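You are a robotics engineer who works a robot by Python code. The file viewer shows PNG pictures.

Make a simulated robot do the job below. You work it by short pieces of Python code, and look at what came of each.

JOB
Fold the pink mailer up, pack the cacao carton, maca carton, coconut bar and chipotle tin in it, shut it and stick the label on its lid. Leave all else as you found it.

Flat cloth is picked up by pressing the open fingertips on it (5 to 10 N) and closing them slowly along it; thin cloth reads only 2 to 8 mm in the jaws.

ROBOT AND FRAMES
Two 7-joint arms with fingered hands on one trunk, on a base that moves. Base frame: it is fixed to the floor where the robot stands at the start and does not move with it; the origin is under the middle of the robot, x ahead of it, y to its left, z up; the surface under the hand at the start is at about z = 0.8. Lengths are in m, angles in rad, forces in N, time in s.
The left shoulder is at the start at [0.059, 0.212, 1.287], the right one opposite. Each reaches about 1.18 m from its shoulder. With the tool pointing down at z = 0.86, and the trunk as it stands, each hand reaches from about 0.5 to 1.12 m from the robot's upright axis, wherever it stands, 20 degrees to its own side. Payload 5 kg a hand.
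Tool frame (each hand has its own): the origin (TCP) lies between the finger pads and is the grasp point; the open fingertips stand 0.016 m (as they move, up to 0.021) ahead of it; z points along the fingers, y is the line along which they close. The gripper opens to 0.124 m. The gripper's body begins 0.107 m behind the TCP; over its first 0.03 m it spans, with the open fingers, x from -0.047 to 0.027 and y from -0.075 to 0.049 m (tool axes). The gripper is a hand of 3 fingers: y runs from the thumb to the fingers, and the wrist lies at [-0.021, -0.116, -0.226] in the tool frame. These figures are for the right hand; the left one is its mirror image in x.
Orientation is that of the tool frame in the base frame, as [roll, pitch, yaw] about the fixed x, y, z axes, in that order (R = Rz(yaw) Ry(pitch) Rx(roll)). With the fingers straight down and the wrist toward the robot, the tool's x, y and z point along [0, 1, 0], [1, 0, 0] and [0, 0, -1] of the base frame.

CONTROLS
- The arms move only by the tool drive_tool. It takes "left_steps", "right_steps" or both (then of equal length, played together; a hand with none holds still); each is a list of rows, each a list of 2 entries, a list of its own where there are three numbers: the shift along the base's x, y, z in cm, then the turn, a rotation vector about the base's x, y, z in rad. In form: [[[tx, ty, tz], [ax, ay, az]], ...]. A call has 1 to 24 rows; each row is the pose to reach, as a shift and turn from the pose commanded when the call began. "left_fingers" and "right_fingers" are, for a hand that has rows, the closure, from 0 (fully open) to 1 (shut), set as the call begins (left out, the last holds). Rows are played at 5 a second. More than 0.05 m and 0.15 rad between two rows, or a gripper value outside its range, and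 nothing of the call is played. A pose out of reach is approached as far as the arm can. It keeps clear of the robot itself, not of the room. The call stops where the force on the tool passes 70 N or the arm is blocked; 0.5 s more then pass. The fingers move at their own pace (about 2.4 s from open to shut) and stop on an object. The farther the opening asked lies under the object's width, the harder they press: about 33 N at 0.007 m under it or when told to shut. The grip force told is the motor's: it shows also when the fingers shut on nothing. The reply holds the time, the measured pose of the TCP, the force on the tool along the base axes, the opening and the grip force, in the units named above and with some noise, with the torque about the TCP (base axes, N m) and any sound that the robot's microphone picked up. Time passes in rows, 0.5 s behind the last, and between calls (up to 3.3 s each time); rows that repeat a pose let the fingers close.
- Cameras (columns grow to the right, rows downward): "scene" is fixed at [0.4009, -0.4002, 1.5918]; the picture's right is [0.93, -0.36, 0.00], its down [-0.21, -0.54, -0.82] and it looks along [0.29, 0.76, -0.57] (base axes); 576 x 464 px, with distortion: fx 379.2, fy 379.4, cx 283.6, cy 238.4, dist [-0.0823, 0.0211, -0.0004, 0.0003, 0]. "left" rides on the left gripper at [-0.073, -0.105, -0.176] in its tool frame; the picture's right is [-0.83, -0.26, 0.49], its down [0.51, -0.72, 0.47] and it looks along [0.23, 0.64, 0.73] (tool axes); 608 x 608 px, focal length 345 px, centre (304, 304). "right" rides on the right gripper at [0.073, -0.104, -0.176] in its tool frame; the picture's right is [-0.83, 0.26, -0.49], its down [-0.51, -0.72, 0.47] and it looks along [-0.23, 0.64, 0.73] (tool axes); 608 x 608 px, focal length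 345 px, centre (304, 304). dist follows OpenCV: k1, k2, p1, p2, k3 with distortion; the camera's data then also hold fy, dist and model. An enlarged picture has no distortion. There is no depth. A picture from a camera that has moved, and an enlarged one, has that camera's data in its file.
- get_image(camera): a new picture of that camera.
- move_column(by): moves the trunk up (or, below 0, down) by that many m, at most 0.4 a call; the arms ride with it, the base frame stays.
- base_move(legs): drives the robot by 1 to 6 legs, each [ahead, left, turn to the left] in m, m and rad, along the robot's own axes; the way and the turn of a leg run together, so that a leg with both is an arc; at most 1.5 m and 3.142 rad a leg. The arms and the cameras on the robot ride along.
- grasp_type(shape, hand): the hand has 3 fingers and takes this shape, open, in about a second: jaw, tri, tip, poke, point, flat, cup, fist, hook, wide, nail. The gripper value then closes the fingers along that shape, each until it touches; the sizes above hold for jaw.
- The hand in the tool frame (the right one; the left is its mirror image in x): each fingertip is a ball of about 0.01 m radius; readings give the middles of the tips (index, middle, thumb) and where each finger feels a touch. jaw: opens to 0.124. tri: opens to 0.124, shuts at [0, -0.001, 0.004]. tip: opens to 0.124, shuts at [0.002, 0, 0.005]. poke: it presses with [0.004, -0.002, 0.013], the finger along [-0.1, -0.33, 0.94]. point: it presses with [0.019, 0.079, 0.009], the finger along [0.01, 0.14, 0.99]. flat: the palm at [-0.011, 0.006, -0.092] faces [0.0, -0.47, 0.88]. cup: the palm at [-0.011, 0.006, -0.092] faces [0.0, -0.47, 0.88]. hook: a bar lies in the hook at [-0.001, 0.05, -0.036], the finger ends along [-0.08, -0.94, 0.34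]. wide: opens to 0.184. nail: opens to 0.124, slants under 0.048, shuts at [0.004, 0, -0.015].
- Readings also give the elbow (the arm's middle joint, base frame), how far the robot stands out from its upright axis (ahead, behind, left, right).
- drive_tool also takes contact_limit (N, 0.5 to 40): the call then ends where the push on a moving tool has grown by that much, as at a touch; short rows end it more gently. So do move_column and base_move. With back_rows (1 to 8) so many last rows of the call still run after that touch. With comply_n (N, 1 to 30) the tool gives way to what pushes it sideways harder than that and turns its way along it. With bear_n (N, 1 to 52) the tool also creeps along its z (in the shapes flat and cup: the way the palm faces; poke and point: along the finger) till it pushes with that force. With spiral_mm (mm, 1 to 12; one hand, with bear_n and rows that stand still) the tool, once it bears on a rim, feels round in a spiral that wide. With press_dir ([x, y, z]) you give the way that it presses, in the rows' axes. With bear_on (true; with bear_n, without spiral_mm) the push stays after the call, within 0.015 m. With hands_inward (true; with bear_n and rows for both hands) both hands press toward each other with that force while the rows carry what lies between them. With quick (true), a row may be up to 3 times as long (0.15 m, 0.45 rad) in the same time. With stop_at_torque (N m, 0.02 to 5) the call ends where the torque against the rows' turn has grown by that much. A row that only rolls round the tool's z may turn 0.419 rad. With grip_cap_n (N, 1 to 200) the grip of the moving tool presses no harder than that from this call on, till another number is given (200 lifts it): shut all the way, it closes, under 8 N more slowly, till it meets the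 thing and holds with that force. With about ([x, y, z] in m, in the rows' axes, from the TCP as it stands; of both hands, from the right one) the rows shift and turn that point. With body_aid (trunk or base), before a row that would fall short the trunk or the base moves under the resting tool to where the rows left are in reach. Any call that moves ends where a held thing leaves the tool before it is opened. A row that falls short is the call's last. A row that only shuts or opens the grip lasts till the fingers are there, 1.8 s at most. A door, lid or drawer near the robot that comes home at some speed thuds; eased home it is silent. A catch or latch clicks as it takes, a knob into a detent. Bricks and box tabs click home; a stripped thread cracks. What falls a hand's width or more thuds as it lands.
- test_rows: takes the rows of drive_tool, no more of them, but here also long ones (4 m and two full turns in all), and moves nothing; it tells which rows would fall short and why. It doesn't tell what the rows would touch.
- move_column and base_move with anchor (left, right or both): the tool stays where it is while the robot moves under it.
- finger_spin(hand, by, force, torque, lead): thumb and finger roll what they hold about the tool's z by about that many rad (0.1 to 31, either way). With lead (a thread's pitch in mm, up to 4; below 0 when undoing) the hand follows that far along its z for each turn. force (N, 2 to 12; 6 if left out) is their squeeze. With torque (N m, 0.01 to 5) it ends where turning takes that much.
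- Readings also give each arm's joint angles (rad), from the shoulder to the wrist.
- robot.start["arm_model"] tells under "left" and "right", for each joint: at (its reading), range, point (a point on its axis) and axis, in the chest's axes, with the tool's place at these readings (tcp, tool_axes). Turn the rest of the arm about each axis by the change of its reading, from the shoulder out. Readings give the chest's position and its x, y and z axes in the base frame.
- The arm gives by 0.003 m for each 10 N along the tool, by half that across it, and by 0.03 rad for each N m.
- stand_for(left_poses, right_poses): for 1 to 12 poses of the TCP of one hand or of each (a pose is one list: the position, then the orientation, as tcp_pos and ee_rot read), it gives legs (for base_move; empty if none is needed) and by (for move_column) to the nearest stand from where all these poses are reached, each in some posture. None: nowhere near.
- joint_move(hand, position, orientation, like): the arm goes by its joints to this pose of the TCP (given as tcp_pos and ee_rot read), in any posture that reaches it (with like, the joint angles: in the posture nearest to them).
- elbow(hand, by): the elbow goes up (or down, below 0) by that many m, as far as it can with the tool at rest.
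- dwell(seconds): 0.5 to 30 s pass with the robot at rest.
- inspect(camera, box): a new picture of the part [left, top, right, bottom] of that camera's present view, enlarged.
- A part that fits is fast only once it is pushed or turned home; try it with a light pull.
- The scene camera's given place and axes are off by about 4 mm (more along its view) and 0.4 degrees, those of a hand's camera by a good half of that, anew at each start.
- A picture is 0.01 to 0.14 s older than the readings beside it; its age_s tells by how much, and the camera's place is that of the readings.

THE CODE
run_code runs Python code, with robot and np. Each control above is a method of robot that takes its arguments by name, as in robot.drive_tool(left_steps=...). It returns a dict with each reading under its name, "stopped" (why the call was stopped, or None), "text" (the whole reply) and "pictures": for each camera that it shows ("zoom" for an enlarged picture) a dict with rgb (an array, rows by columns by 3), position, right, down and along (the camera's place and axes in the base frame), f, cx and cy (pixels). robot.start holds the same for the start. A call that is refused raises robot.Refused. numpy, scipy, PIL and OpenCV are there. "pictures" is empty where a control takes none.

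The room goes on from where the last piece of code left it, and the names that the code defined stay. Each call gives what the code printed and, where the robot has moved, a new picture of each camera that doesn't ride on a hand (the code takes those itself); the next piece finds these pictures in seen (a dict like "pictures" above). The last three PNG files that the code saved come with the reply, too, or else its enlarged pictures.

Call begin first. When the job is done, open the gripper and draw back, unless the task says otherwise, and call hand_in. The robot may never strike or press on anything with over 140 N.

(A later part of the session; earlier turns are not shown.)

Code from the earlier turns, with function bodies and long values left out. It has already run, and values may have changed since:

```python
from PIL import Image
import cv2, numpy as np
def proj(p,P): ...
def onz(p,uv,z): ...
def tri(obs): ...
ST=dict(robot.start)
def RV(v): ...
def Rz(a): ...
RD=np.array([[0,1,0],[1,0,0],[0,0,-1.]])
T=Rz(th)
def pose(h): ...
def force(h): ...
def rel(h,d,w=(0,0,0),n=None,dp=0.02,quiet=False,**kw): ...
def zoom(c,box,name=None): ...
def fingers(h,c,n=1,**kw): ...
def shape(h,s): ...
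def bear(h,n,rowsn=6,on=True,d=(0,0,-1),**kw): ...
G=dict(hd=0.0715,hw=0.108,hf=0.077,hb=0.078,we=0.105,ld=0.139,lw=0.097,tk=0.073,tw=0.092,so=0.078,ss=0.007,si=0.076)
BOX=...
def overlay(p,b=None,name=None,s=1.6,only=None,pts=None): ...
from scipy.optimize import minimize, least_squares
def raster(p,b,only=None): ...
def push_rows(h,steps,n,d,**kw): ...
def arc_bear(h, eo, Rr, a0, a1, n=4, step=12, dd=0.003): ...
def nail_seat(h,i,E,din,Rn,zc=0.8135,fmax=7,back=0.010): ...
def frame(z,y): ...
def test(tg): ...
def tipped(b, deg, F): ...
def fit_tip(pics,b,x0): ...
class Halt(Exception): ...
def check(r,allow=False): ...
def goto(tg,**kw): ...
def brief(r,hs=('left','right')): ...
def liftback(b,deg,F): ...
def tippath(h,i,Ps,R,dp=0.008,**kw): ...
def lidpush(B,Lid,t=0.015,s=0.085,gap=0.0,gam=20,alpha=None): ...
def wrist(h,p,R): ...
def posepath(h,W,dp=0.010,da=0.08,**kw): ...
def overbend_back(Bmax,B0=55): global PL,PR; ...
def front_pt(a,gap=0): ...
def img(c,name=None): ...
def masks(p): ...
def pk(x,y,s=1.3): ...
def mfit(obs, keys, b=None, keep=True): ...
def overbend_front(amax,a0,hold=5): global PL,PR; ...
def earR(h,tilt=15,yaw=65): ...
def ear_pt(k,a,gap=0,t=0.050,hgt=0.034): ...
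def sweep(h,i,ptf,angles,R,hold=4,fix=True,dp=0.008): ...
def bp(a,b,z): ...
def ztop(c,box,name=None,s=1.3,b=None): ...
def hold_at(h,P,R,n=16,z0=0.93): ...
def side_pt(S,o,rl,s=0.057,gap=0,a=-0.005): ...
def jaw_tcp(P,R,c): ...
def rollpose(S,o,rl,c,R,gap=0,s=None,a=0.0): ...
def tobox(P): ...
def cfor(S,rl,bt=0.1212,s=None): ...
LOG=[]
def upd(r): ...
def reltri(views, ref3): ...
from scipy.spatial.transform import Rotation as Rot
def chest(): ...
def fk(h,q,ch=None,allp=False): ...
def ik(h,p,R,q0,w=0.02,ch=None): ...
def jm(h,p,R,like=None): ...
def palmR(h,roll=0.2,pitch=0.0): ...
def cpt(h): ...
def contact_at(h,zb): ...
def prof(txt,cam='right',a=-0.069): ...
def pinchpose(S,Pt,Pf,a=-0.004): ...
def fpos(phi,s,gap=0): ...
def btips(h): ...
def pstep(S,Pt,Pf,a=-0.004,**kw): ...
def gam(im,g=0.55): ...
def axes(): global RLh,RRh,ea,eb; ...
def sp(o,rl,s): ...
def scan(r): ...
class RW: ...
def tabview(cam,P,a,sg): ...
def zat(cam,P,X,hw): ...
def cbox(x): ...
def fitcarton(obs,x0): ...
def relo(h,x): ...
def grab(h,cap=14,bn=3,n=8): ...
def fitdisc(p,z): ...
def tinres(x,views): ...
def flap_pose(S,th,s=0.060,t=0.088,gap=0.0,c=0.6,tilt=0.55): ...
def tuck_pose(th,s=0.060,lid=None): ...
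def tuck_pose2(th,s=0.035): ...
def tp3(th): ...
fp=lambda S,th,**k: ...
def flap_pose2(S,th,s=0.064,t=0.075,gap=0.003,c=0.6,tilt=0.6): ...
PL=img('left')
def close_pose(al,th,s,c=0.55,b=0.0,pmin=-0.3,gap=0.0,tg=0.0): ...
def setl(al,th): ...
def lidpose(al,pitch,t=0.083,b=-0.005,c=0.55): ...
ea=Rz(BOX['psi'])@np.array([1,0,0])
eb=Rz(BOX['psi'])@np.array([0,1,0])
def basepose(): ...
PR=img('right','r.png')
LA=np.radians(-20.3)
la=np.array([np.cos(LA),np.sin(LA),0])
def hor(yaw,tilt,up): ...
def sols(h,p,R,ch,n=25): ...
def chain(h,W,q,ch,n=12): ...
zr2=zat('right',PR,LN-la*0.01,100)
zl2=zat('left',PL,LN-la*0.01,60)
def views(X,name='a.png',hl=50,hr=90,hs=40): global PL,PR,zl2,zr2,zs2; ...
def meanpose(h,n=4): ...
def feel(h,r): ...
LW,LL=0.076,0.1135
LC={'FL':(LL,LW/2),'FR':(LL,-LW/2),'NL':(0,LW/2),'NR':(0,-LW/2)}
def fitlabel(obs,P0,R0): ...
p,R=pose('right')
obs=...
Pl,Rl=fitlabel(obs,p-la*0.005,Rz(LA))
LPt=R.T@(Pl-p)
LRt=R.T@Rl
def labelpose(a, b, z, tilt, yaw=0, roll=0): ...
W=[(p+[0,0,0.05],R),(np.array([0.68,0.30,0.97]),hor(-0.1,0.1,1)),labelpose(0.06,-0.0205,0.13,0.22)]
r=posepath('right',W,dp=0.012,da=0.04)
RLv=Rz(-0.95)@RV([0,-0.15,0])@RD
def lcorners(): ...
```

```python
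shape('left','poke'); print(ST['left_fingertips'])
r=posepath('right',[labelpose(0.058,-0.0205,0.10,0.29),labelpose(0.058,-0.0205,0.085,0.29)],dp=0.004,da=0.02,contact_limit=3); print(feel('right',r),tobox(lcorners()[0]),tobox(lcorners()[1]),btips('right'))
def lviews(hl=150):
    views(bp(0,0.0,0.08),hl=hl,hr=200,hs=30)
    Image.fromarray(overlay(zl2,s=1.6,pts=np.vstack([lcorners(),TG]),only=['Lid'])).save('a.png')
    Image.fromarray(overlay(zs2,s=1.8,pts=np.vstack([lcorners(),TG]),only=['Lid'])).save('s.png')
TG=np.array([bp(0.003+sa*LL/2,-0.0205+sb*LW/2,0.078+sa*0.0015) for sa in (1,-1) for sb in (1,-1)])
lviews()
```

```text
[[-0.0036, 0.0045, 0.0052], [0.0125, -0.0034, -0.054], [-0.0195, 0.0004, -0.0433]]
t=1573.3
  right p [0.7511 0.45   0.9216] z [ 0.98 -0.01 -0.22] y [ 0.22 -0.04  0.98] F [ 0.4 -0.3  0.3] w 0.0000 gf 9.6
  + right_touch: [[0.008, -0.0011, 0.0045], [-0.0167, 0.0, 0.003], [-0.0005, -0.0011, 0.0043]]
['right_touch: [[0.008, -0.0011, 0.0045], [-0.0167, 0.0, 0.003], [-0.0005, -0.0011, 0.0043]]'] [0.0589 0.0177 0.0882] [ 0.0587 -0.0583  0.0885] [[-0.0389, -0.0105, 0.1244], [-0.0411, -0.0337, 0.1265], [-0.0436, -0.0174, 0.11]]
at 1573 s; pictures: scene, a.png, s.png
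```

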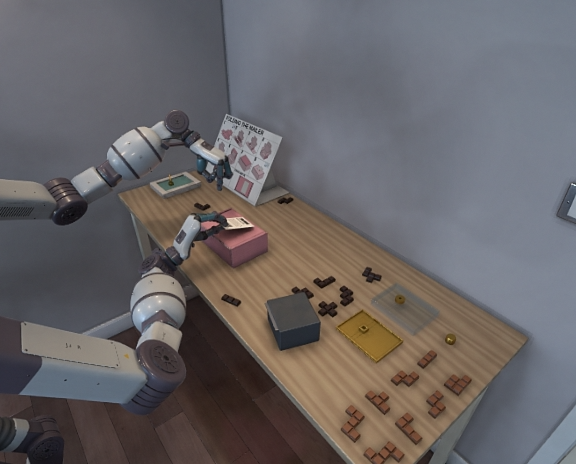

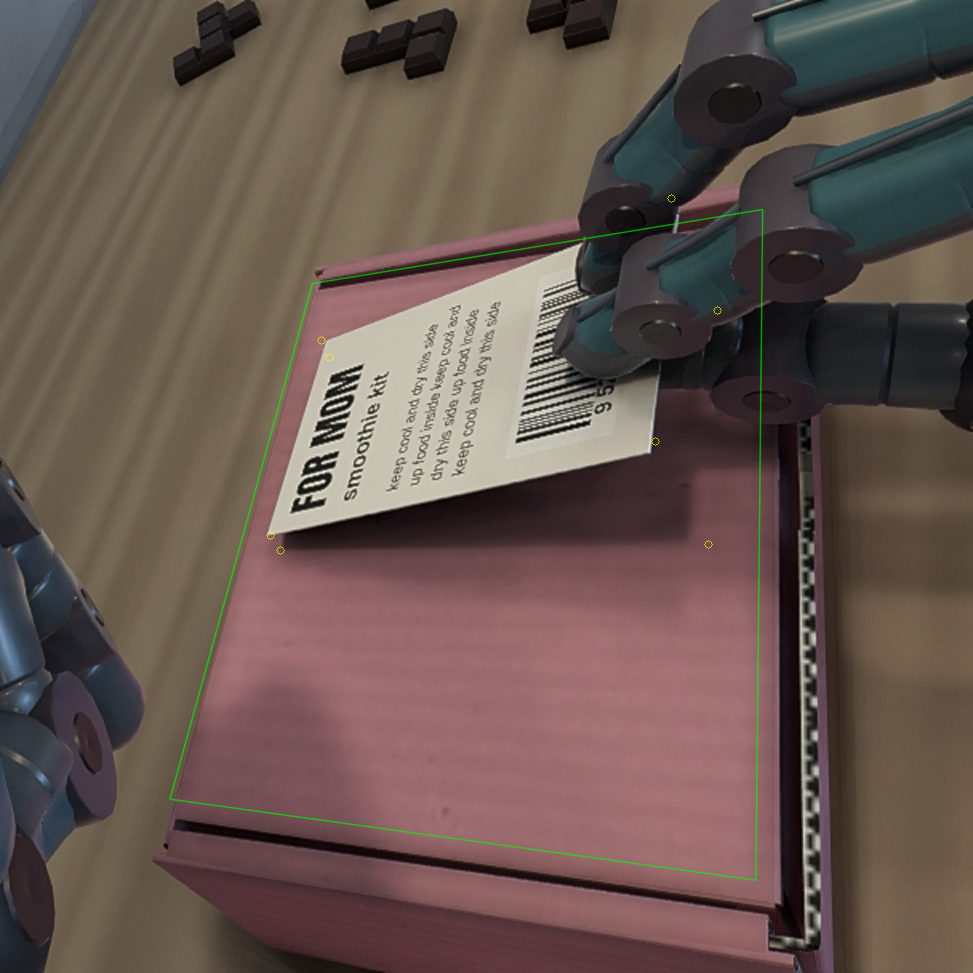

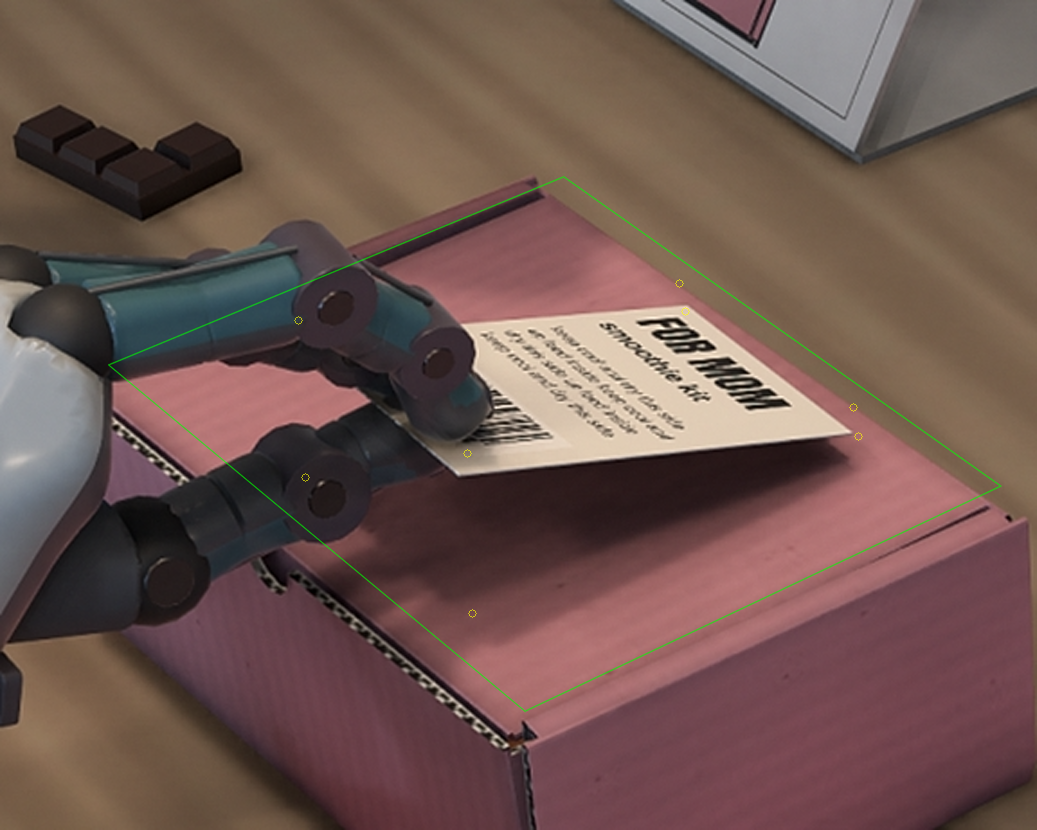

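```python
r=posepath('right',[labelpose(0.0595,-0.0175,0.084,0.29,0.025)],dp=0.002,da=0.01,contact_limit=3)
pm=meanpose('right',3); tgt=labelpose(0.0595,-0.0175,0.0795,0.29,0.025)[0]; print(pm-tgt)
r=rel('right',tgt-pm,n=5,contact_limit=2); print(feel('right',r),tobox(lcorners()[0]),tobox(lcorners()[1]),btips('right'))
RP=Rz(-1.0)@RV([0,-0.05,0])@RD
def pokep(a,b,z,R=RP): return bp(a,b,z)-R@np.array([-0.0036,0.003,0.005]),R
test({'left':[pokep(0.052,-0.0175,0.15),pokep(0.052,-0.0175,0.09)]})
posepath('left',[pokep(0.055,0.0,0.165),pokep(0.052,-0.0175,0.125)],dp=0.008,contact_limit=3); print(ST['left_joint angles'],btips('left'))
views(bp(0.01,-0.01,0.09),hl=170,hr=200,hs=34)
```

```text
t=1575.0
  right p [0.7505 0.4494 0.9176] z [ 0.97  0.02 -0.22] y [ 0.22 -0.04  0.97] F [0.2 0.4 0.5] w 0.0000 gf 10.2
  + right_touch: [[0.0078, -0.002, 0.005], [-0.0158, -0.0005, 0.0026], [0.0, -0.0005, 0.0035]]
[-0.0014 -0.0004  0.0042]
t=1577.9
  right p [0.7545 0.4508 0.9124] z [ 0.97  0.03 -0.22] y [ 0.22 -0.04  0.97] F [ 0.5 -0.1 -0.5] w 0.0000 gf 10.6
  + right_touch: [[0.008, -0.0009, 0.0048], [-0.0158, 0.0002, 0.0036], [0.0001, -0.0015, 0.0038]]
['right_touch: [[0.008, -0.0009, 0.0048], [-0.0158, 0.0002, 0.0036], [0.0001, -0.0015, 0.0038]]'] [0.0608 0.0223 0.0786] [ 0.0633 -0.0537  0.0785] [[-0.0357, -0.0096, 0.1152], [-0.0371, -0.0329, 0.1172], [-0.0402, -0.0166, 0.1008]]
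every row is in reach
left fingertips at the last pose, as now bent (base frame): [[0.677, 0.682, 0.893], [0.682, 0.7, 0.952], [0.668, 0.683, 0.946]]
t=1585.1
  left p [0.8509 0.4583 0.9326] z [ 0.02 -0.05 -1.  ] y [ 0.54 -0.84  0.05] F [-0.2 -0.1  0.1] w 0.0000 gf 0.1
[1.311, 0.368, -0.419, 1.159, 1.07, -1.41, -0.73] [[0.0514, -0.0152, 0.1263], [0.0626, 0.0009, 0.1861], [0.0434, -0.0103, 0.1798]]
at 1585 s; pictures: scene, a.png, s.png
```

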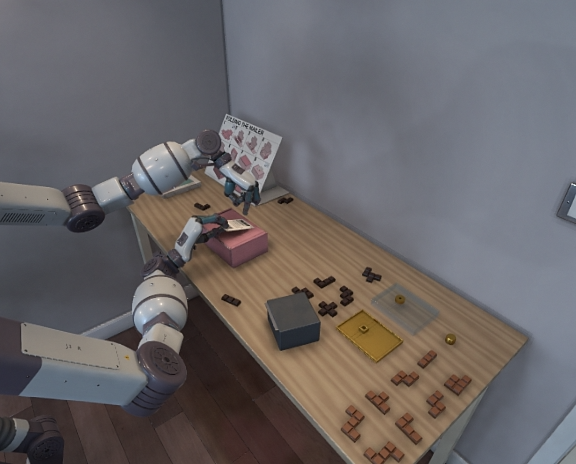

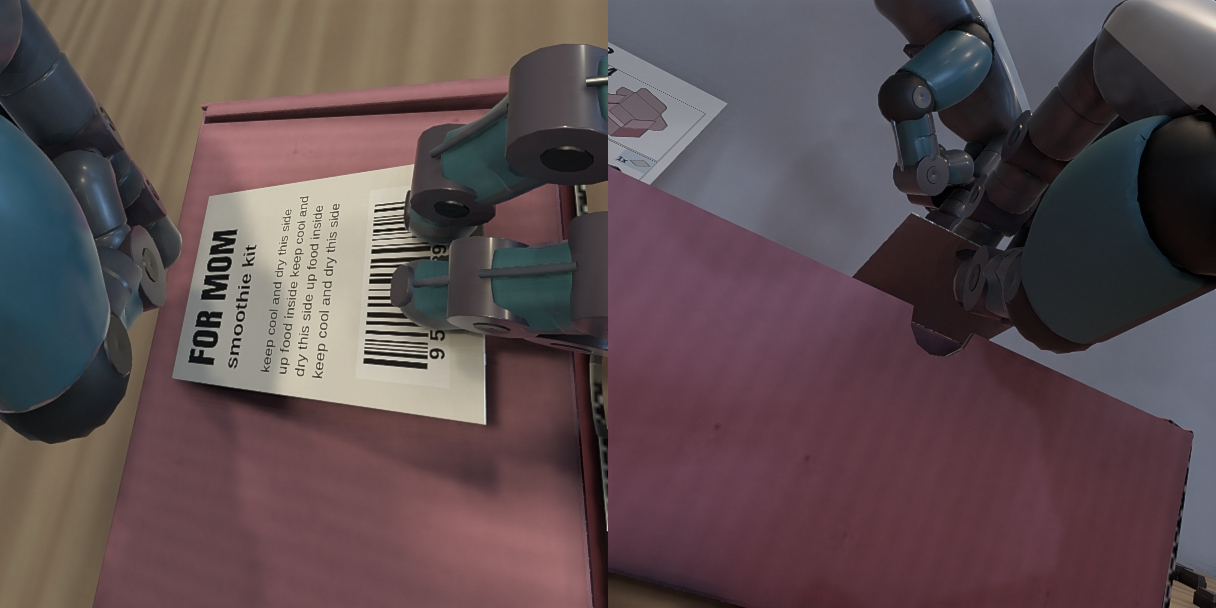

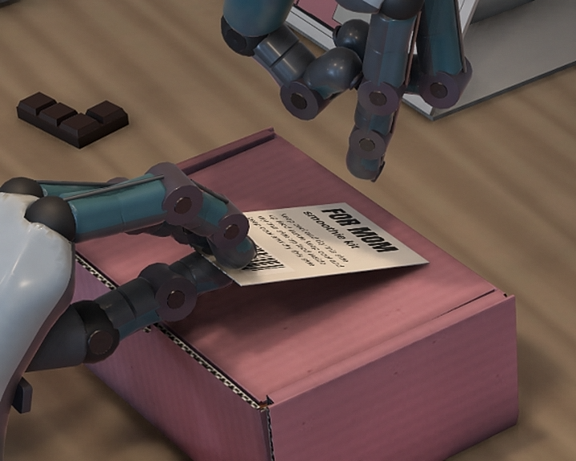

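```python
for n,q,z in (('FL',(172,378),0.080),('FR',(210,195),0.080),('NL',(487,424),0.111),('back1',(95,608),0.0795),('back2',(204,123),0.0795),('right',(505,109),0.0765),('front1',(593,608),0.076),('front2',(570,350),0.076)):
    print(n,tobox(onz(zl2,q,0.8021+z)))
print(tri([(zl2,(210,195)),(zs2,(430,263))]),tri([(zl2,(172,378)),(zs2,(345,202))]),tri([(zl2,(204,123)),(zs2,(494,289))]))
```

```text
FL [0.0614 0.0203 0.08  ]
FR [ 0.0613 -0.056   0.08  ]
NL [-0.047   0.0204  0.111 ]
back1 [0.0728 0.0957 0.0795]
back2 [ 0.0726 -0.0937  0.0795]
right [-0.0512 -0.093   0.0765]
front1 [-0.0662  0.0535  0.076 ]
front2 [-0.0656 -0.0086  0.076 ]
(array([0.8588, 0.4134, 0.8772]), [5.3566383796672286, 4.6720236204361445]) (array([0.8578, 0.4908, 0.8758]), [6.123004921203194, 4.453854839201921]) (array([0.8714, 0.3753, 0.8765]), [5.107085591510571, 4.951028390746999])
at 1585 s; pictures: none, as the robot has not moved
```

```python
posepath('left',[pokep(0.054,-0.018,0.099)],dp=0.004,contact_limit=2); print(btips('left'))
r=bear('left',2,8); print(btips('left'),feel('left',r),force('left'),force('right'))
views(bp(0.01,-0.01,0.09),hl=190,hr=200,hs=34)
```

```text
t=1587.1
  left p [0.8513 0.4551 0.9048] z [ 0.03 -0.04 -1.  ] y [ 0.54 -0.84  0.05] F [ 1.2 -0.8 -1.4] w 0.0000 gf 0.0
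[[0.0517, -0.0183, 0.0984], [0.0629, -0.0027, 0.1584], [0.0436, -0.0137, 0.152]]
t=1589.2
  left p [0.851  0.4574 0.8987] z [ 0.03 -0.04 -1.  ] y [ 0.54 -0.84  0.05] F [0.3 0.5 2.4] w 0.0000 gf 0.0
  + left_mean force: [0.08, -0.28, 0.45]
  + left_touch: [[-0.0077, 0.0058, 0.0146], None, None]
[[0.0515, -0.016, 0.0923], [0.0627, -0.0004, 0.1523], [0.0434, -0.0114, 0.1459]] ['left_touch: [[-0.0077, 0.0058, 0.0146], -, -]'] [0.2711 0.5445 2.4   ] [-0.4252 -0.7066 -0.1   ]
at 1589 s; pictures: scene, a.png, s.png
```

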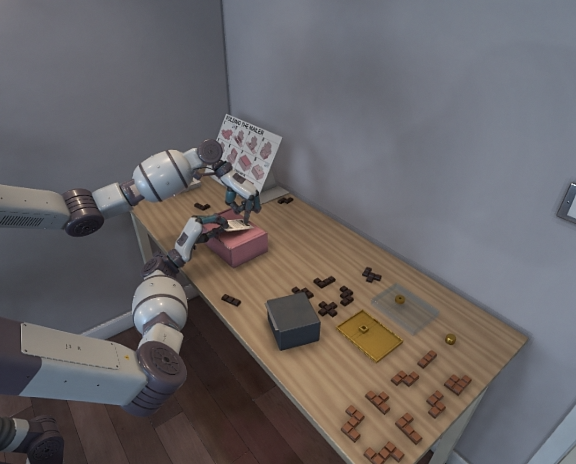

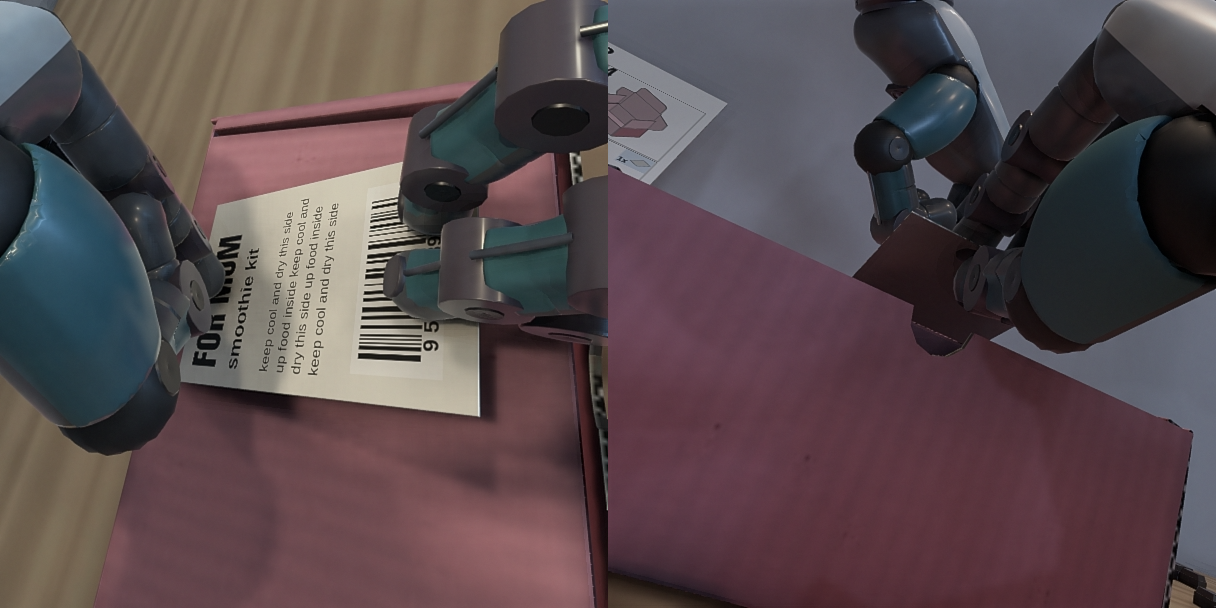

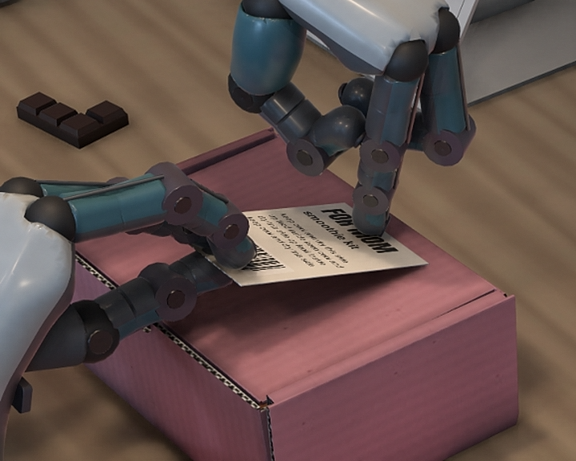

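```python
r=fingers('right',0.92,3); print(r['stopped'],ST['right_fingertips'],feel('right',r),feel('left',r),force('left'),btips('right'))
r=rel('right',-ea*0.012+np.array([0,0,0.001]),n=8); print(r['stopped'],feel('right',r),feel('left',r),force('left'),btips('right'))
views(bp(0.01,-0.01,0.09),hl=190,hr=200,hs=34)
```

```text
None [[0.009, 0.012, 0.0048], [-0.0154, 0.0113, 0.0027], [-0.0013, -0.0148, 0.004]] [] ['left_touch: [[-0.0083, 0.0052, 0.0149], -, -]'] [ 0.1328 -0.2497  1.4   ] [[-0.0347, -0.0087, 0.1215], [-0.0371, -0.033, 0.1203], [-0.0415, -0.0179, 0.0951]]
t=1592.8
  right p [0.7402 0.4497 0.9144] z [ 0.97  0.02 -0.22] y [ 0.22 -0.04  0.97] F [-0.1 -0.5 -0.5] w 0.0065 gf 0.1
None [] ['left_touch: [[-0.0081, 0.0064, 0.015], -, -]'] [1.0282 0.6268 2.1   ] [[-0.0488, -0.0094, 0.1233], [-0.0512, -0.0338, 0.1221], [-0.0555, -0.0177, 0.0973]]
at 1593 s; pictures: scene, a.png, s.png
```

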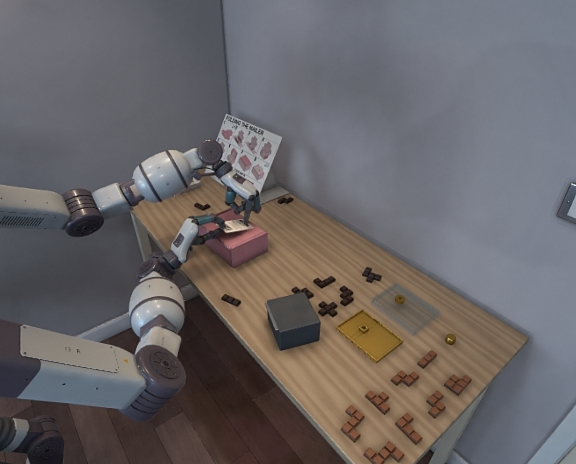

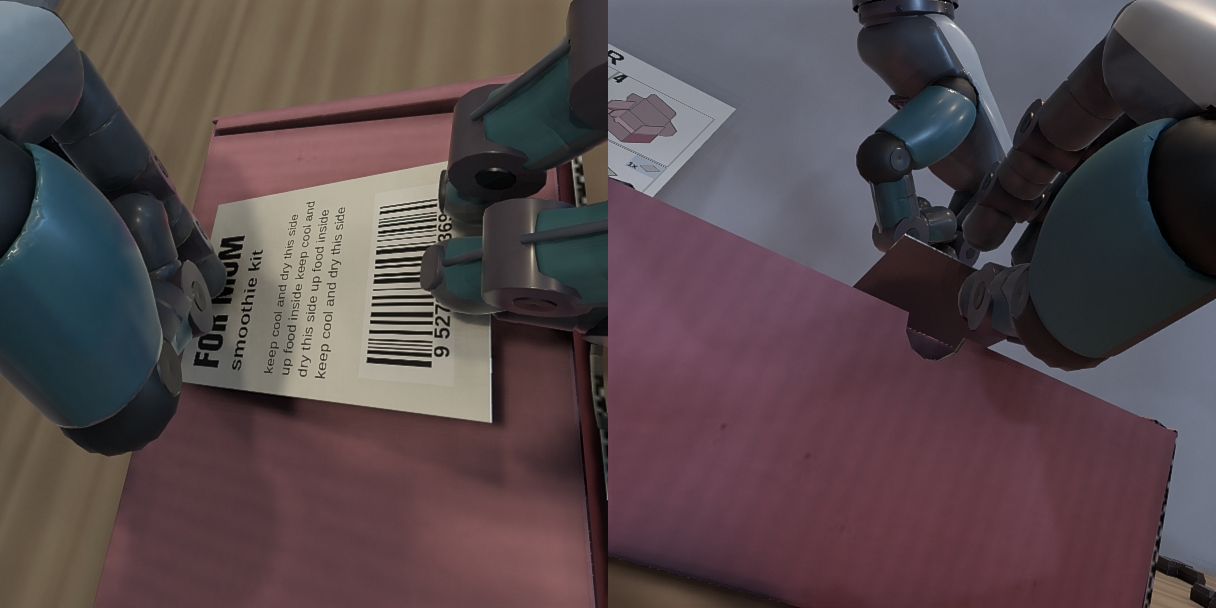

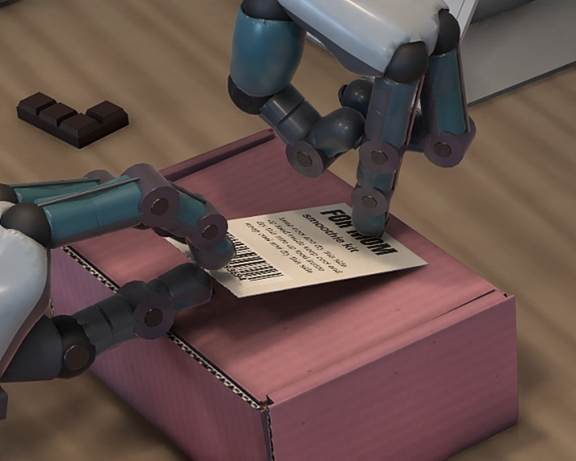

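```python
r=rel('right',-ea*0.014+np.array([0,0,0.001]),n=14); print(r['stopped'],feel('right',r),feel('left',r),force('left'),btips('right'))
r=rel('right',-ea*0.03+np.array([0,0,0.012]),n=6); print(feel('left',r),force('left'),btips('left'))
views(bp(0.01,-0.01,0.09),hl=190,hr=200,hs=34)
```

```text
t=1596.0
  right p [0.727  0.4501 0.9151] z [ 0.97  0.03 -0.22] y [ 0.22 -0.04  0.97] F [-1.2  0.5 -0.1] w 0.0093 gf 0.0
None [] ['left_touch: [[-0.0081, 0.0055, 0.0142], -, -]'] [0.3959 0.6109 2.8   ] [[-0.0616, -0.0086, 0.126], [-0.0631, -0.0336, 0.1251], [-0.0684, -0.0174, 0.0962]]
t=1597.6
  right p [0.6981 0.4481 0.9265] z [ 0.97  0.02 -0.22] y [ 0.22 -0.04  0.97] F [-0.3 -0.  -0.1] w 0.0094 gf 0.1
['left_touch: [[-0.0079, 0.0071, 0.015], -, -]'] [0.4038 0.2948 1.8   ] [[0.0517, -0.0172, 0.0884], [0.0615, -0.0013, 0.1484], [0.0422, -0.0123, 0.142]]
at 1598 s; pictures: scene, a.png, s.png
```

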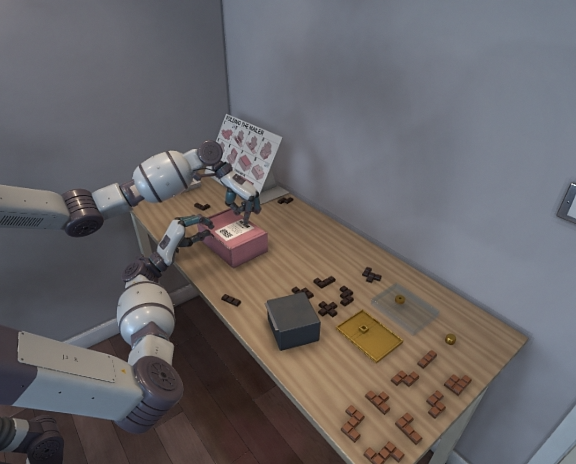

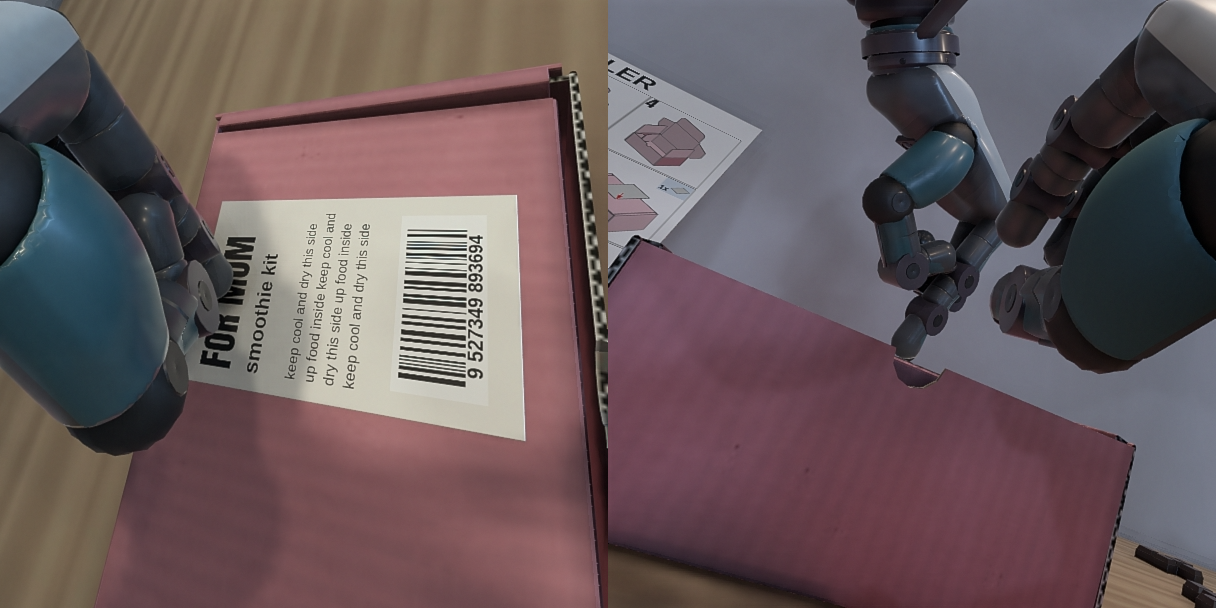

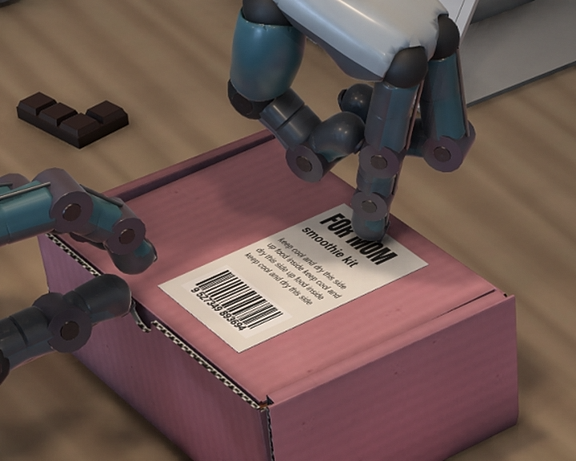

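```python
rel('right',[-0.09,-0.06,0.04],n=8)
r=bear('left',7,10,on=False); print(btips('left')[0],force('left'))
def press_at(a,b,N=8,n=10,R=RP):
    p,_=pose('left'); 
    rel('left',[0,0,0.012],n=3,quiet=True)
    posepath('left',[pokep(a,b,0.099,R),pokep(a,b,0.091,R)],dp=0.008,contact_limit=3)
    r=bear('left',N,n,on=False); print('   ->',btips('left')[0],force('left'))
press_at(0.004,-0.018,10,15)
press_at(-0.038,-0.018,8,12)
rel('left',[0,0,0.012],n=3,quiet=True)
posepath('left',[pokep(0.06,0.02,0.15)],dp=0.01)
views(bp(0.0,-0.01,0.08),hl=170,hr=200,hs=34); print(LOG)
```

```text
t=1599.8
  right p [0.6063 0.3884 0.9655] z [ 0.97  0.03 -0.22] y [ 0.22 -0.03  0.97] F [ 0.1 -0.3  0.3] w 0.0094 gf 0.1
t=1602.3
  left p [0.8499 0.4561 0.8945] z [ 0.03 -0.04 -1.  ] y [ 0.54 -0.84  0.05] F [ 0.8 -1.2  6.8] w 0.0000 gf 0.2
  + left_mean force: [1.06, -0.39, 6.49]
  + left_touch: [[-0.0077, 0.0047, 0.0147], None, None]
[0.0489, -0.017, 0.0884] [ 0.7888 -1.1823  6.8   ]
t=1606.2
  left p [0.8023 0.4555 0.8953] z [ 0.03 -0.04 -1.  ] y [ 0.54 -0.84  0.05] F [-0.   0.2 -0.1] w 0.0000 gf 0.1
t=1609.5
  left p [0.8012 0.4565 0.8928] z [ 0.03 -0.04 -1.  ] y [ 0.54 -0.84  0.06] F [ 1.5  1.3 10.1] w 0.0000 gf 0.0
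  + left_mean force: [0.08, 0.18, 9.14]
  + left_touch: [[-0.0074, 0.0063, 0.0137], None, None]
   -> [0.001, -0.0167, 0.0867] [ 1.4533  1.3333 10.1   ]
t=1613.1
  left p [0.7584 0.4552 0.8975] z [ 0.03 -0.04 -1.  ] y [ 0.54 -0.84  0.05] F [0.2 0.1 0.1] w 0.0000 gf 0.0
t=1616.0
  left p [0.7586 0.4552 0.8912] z [ 0.03 -0.04 -1.  ] y [ 0.54 -0.84  0.05] F [-0.6  0.5  9.7] w 0.0000 gf 0.0
  + left_mean force: [0.69, 0.35, 6.64]
  + left_touch: [[-0.008, 0.0047, 0.0147], None, None]
   -> [-0.0418, -0.0159, 0.0853] [-0.5817  0.4916  9.7   ]
t=1620.2
  left p [0.8557 0.4952 0.9562] z [ 0.03 -0.04 -1.  ] y [ 0.54 -0.84  0.05] F [ 0.2 -0.1 -0.3] w 0.0000 gf 0.1
['heard: click, click', 'heard: click, click']
at 1620 s; pictures: scene, a.png, s.png
```

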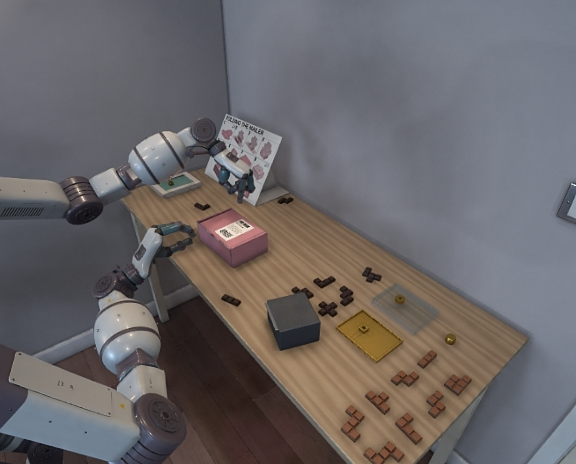

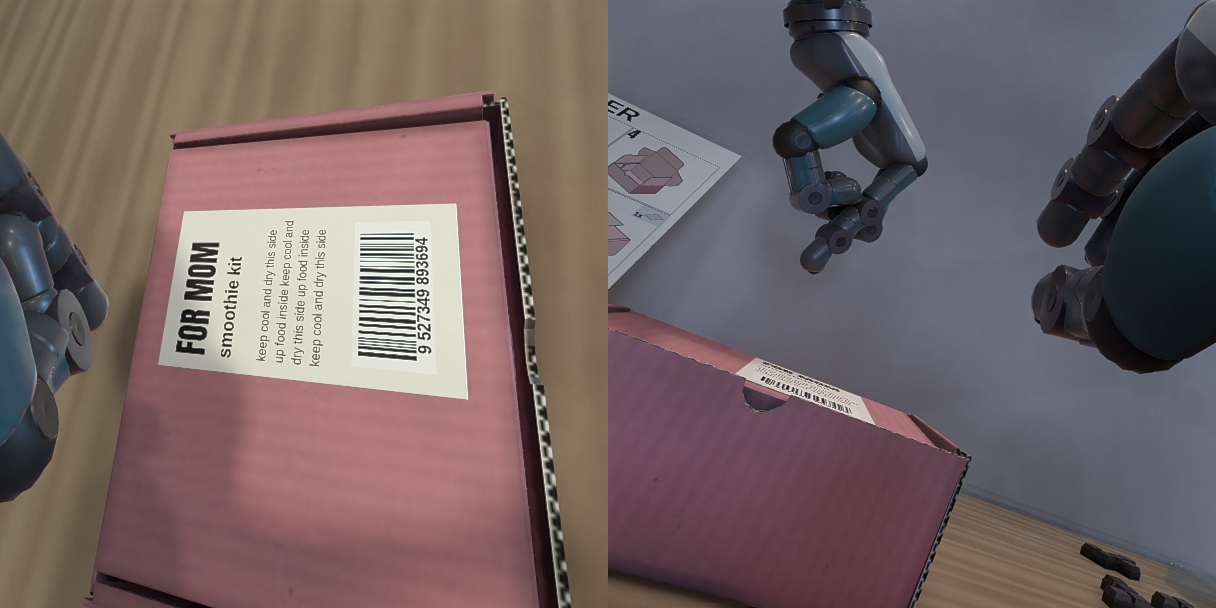

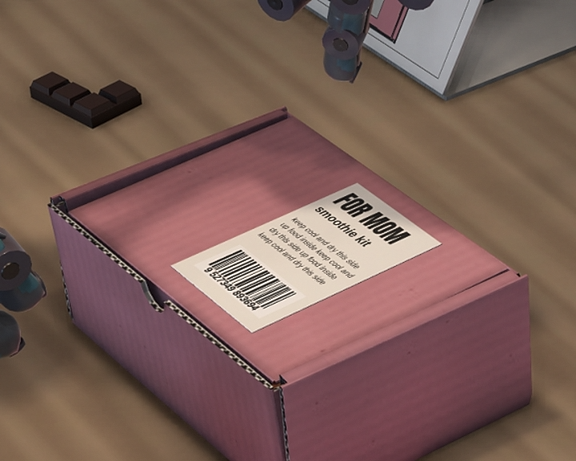

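```python
import io,contextlib
def lmeas(z,c):
    return {k:tobox(onz(z,q,0.8021+h)) for k,(q,h) in c.items()}
M0=lmeas(zl2,{'FL':((158,365),0.080),'FR':((183,211),0.080),'NR':((456,204),0.0765),'NL':((468,399),0.0765),'lidBR':((172,149),0.0795),'lidFR':((489,121),0.0755)}); print(M0)
zref=zl2
for a,b in ((0.051,0.009),(0.020,0.009),(-0.011,0.009),(-0.041,0.009),(-0.041,-0.045),(-0.011,-0.045),(0.020,-0.045),(0.051,-0.045)):
    with contextlib.redirect_stdout(io.StringIO()) as f: press_at(a,b,7,8)
    print(f.getvalue().strip().split('\n')[-1], '>>>' in f.getvalue())
rel('left',[0,0,0.02],n=4,quiet=True)
RQ=Rz(-1.0)@RV([0,-0.5,0])@RD
test({'left':[pokep(0.02,-0.018,0.12,RQ),pokep(0.02,-0.018,0.088,RQ)]})
posepath('left',[pokep(0.02,-0.025,0.115,RQ)],dp=0.008,da=0.06,contact_limit=3); print(ST['left_joint angles'],T.T@np.array(ST['left_elbow']),wrist('left',*pose('left')))
views(bp(0.0,-0.01,0.08),hl=190,hr=200,hs=34)
```

```text
{'FL': array([0.0598, 0.0196, 0.08  ]), 'FR': array([ 0.06  , -0.0567,  0.08  ]), 'NR': array([-0.0543, -0.0556,  0.0765]), 'NL': array([-0.054 ,  0.0199,  0.0765]), 'lidBR': array([ 0.0724, -0.0952,  0.0795]), 'lidFR': array([-0.0678, -0.0944,  0.0755])}
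   -> [0.0491, 0.0105, 0.0884] [-0.5019  1.0946  5.8   ] False
   -> [0.0181, 0.0118, 0.0878] [1.1159 0.9137 7.8   ] False
   -> [-0.0133, 0.0084, 0.0874] [ 2.0082 -0.614   7.2   ] False
   -> [-0.0444, 0.0119, 0.0856] [-1.8487  1.82    6.5   ] False
   -> [-0.0434, -0.0456, 0.0857] [-0.2418 -0.4489  5.1   ] False
   -> [-0.0112, -0.0455, 0.0871] [1.8596 0.268  7.    ] False
   -> [0.0167, -0.0439, 0.0895] [0.2924 0.9563 6.6   ] False
   -> [0.0497, -0.0412, 0.0888] [ 1.0519 -0.3216  6.9   ] False
every row is in reach
left fingertips at the last pose, as now bent (base frame): [[0.645, 0.671, 0.89], [0.632, 0.707, 0.94], [0.62, 0.688, 0.935]]
t=1664.8
  left p [0.8167 0.4509 0.9197] z [ 0.26 -0.41 -0.88] y [ 0.48 -0.73  0.48] F [-0.3  0.6 -0.1] w 0.0000 gf 0.2
[1.028, 0.377, -0.176, 1.351, 1.337, -1.183, -0.935] [0.2945 0.6553 0.9374] [0.7204 0.6395 1.0616]
at 1665 s; pictures: scene, a.png, s.png
```

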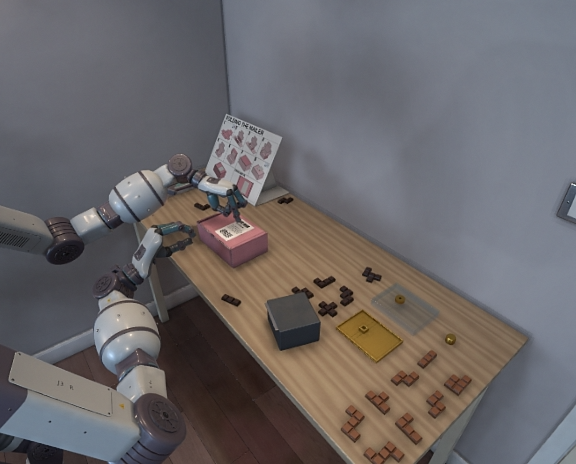

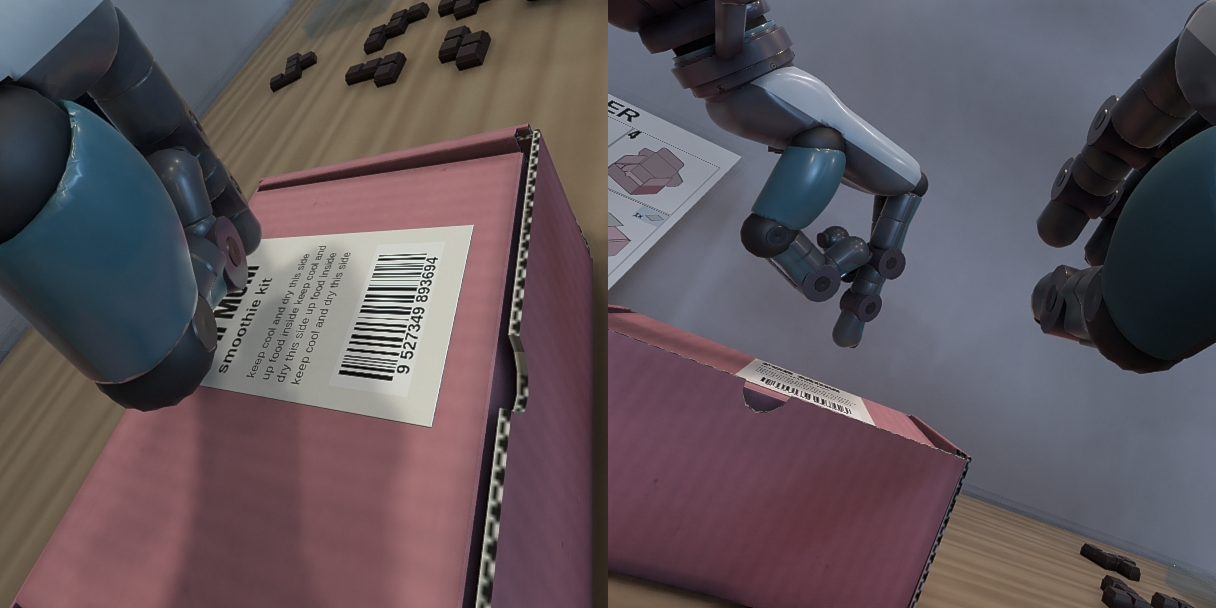

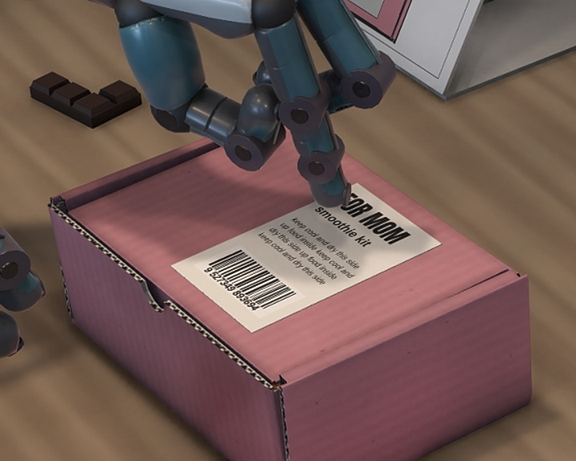

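```python
zsA=zs2
posepath('left',[pokep(0.004,-0.025,0.10,RQ),pokep(0.004,-0.025,0.091,RQ)],dp=0.005,contact_limit=3)
r=bear('left',4,8,on=False); print(btips('left')[0])
d=T@eb*1.0
r=upd(robot.drive_tool(left_steps=[[[float(x) for x in d*t],[0,0,0]] for t in np.arange(1,13)/12],bear_n=4,press_dir=[0,0,-1])); brief(r,('left',)); print(btips('left')[0],force('left'))
rel('left',[0,0,0.015],n=4,quiet=True)
posepath('left',[pokep(0.06,0.02,0.15)],dp=0.01,da=0.06)
views(bp(0.0,-0.01,0.08),hl=170,hr=200,hs=34)
A=zsA['rgb'].astype(int);B=zs2['rgb'].astype(int)
Image.fromarray(np.hstack([zs2['rgb'],np.clip(128+(B-A)*2,0,255).astype(np.uint8)])).save('s.png')
```

```text
t=1666.7
  left p [0.8016 0.4491 0.8963] z [ 0.26 -0.4  -0.88] y [ 0.48 -0.74  0.48] F [0.  0.  0.1] w 0.0000 gf 0.1
t=1668.5
  left p [0.8002 0.4516 0.8893] z [ 0.26 -0.41 -0.88] y [ 0.48 -0.74  0.48] F [-0.7  1.1  4.6] w 0.0000 gf 0.0
  + left_mean force: [-0.09, 0.24, 1.75]
  + left_touch: [[-0.0041, -0.0036, 0.0115], None, None]
[0.001, -0.0225, 0.0844]
t=1671.4
  left p [0.8    0.4604 0.8886] z [ 0.26 -0.41 -0.87] y [ 0.47 -0.73  0.48] F [-0.1 -2.1  4.1] w 0.0000 gf 0.1
  + left_touch: [[-0.0042, -0.003, 0.0099], None, None]
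[0.0002, -0.0125, 0.0833] [-0.1066 -2.0588  4.1   ]
t=1674.9
  left p [0.8566 0.497  0.9554] z [ 0.02 -0.04 -1.  ] y [ 0.53 -0.84  0.05] F [0.5 0.2 0.4] w 0.0000 gf 0.0
at 1675 s; pictures: scene, a.png, s.png
```

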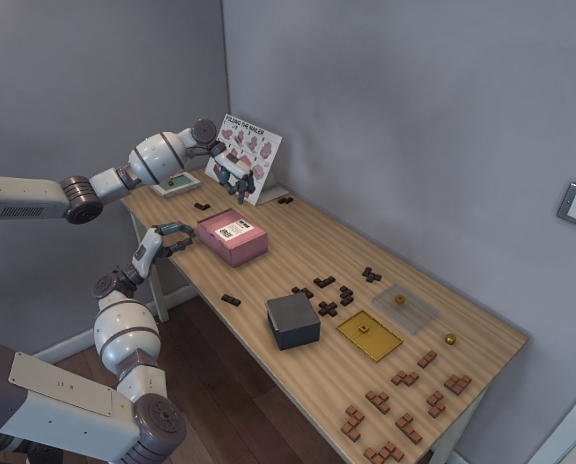

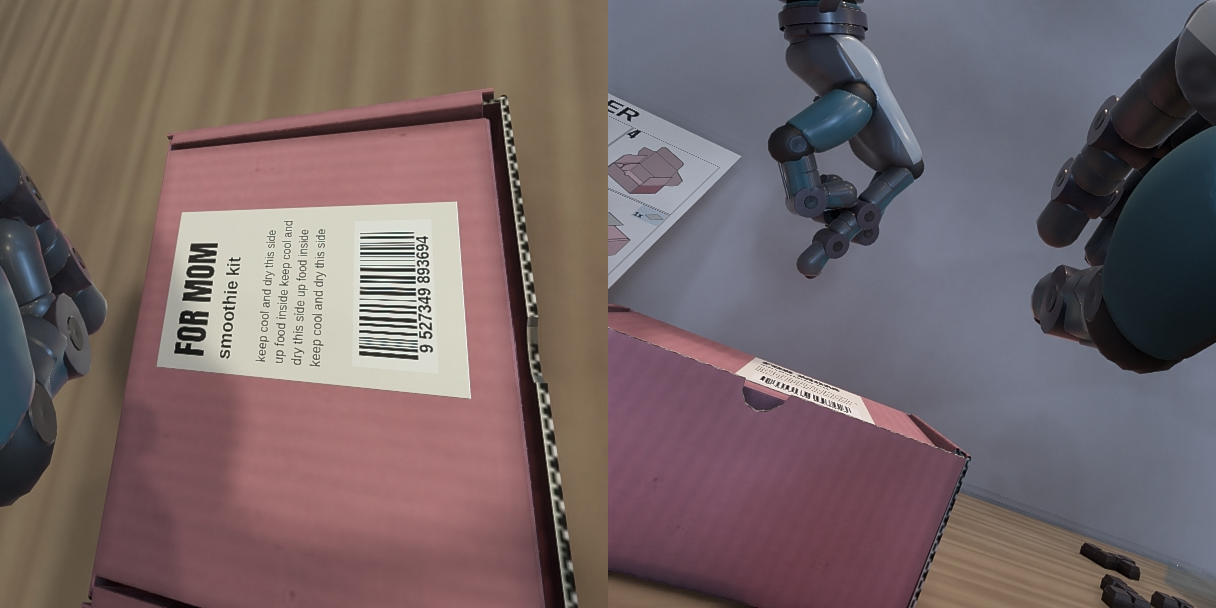

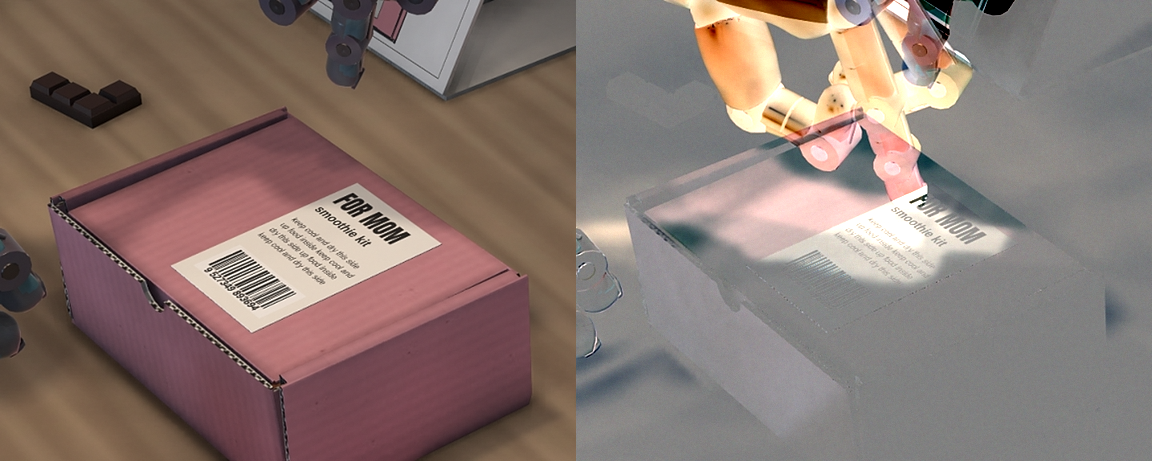

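```python
zsA=zs2; print(ST['left_fingertips'])
posepath('left',[pokep(0.004,-0.03,0.115,RQ)],dp=0.01,da=0.06,contact_limit=3)
posepath('left',[pokep(0.004,-0.036,0.091,RQ)],dp=0.005,contact_limit=3)
r=bear('left',4,8,on=False); print(btips('left')[0])
S=img('scene'); c=proj(S,bp(0.0,-0.01,0.08))[0]; hs=34; BXZ=[c[0]-hs*1.24,c[1]-hs,c[0]+hs*1.24,c[1]+hs]
def patchshift(A,B,box):
    x0,y0,x1,y1=box; g=lambda I:cv2.cvtColor(I,cv2.COLOR_RGB2GRAY).astype(np.float32)
    m=cv2.matchTemplate(g(B)[y0-25:y1+25,x0-25:x1+25],g(A)[y0:y1,x0:x1],cv2.TM_CCOEFF_NORMED); j=np.unravel_index(m.argmax(),m.shape); return j[1]-25,j[0]-25,round(float(m.max()),2)
for i in range(3):
    d=T@eb*0.8
    r=upd(robot.drive_tool(left_steps=[[[float(x) for x in d*t],[0,0,0]] for t in np.arange(1,9)/8],bear_n=4,press_dir=[0,0,-1]))
    z=zoom('scene',BXZ); sl=patchshift(zsA['rgb'],z['rgb'],(215,285,290,335)); sb=patchshift(zsA['rgb'],z['rgb'],(255,365,305,420))
    print(btips('left')[0],force('left'),feel('left',r),'label',sl,'box',sb)
    if abs(sl[0]-sb[0])>3 or abs(sb[0])>8: break
rel('left',[0,0,0.015],n=4,quiet=True)
posepath('left',[pokep(0.06,0.02,0.15)],dp=0.01,da=0.06)
views(bp(0.0,-0.01,0.08),hl=170,hr=200,hs=34)
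```

```text
[[-0.0043, 0.002, 0.0045], [0.0134, -0.0042, -0.056], [-0.009, -0.0032, -0.0504]]
t=1679.2
  left p [0.7998 0.4449 0.922 ] z [ 0.27 -0.4  -0.88] y [ 0.47 -0.74  0.48] F [-0.1  0.  -0.6] w 0.0000 gf 0.0
t=1680.8
  left p [0.8023 0.4385 0.8949] z [ 0.26 -0.4  -0.88] y [ 0.48 -0.74  0.48] F [-0.6  0.3  0.2] w 0.0000 gf 0.2
t=1682.6
  left p [0.8023 0.4385 0.8898] z [ 0.26 -0.4  -0.88] y [ 0.47 -0.74  0.48] F [ 0.7 -1.2  4.9] w 0.0000 gf 0.1
  + left_mean force: [0.17, -0.07, 1.79]
  + left_touch: [[-0.006, 0.0025, 0.0145], None, None]
[0.0045, -0.0353, 0.0851]
[0.001, -0.0287, 0.0853] [-0.5476 -2.1331  3.8   ] ['left_touch: [[-0.0042, -0.003, 0.0097], -, -]'] label (np.int64(0), np.int64(0), 0.97) box (np.int64(0), np.int64(0), 0.99)
[0.0031, -0.021, 0.0852] [-0.0323 -2.4998  4.3   ] ['left_touch: [[-0.0058, -0.0011, 0.0118], -, -]'] label (np.int64(0), np.int64(0), 0.99) box (np.int64(0), np.int64(0), 0.99)
[0.0017, -0.0121, 0.084] [-0.4678 -1.5301  3.8   ] ['left_touch: [[-0.0043, -0.0034, 0.0093], -, -]'] label (np.int64(0), np.int64(0), 1.0) box (np.int64(0), np.int64(0), 0.99)
t=1692.3
  left p [0.8567 0.4941 0.9568] z [ 0.03 -0.04 -1.  ] y [ 0.54 -0.84  0.05] F [-0.4 -0.3 -0.2] w 0.0000 gf 0.0
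at 1692 s; pictures: scene, a.png, s.png
```

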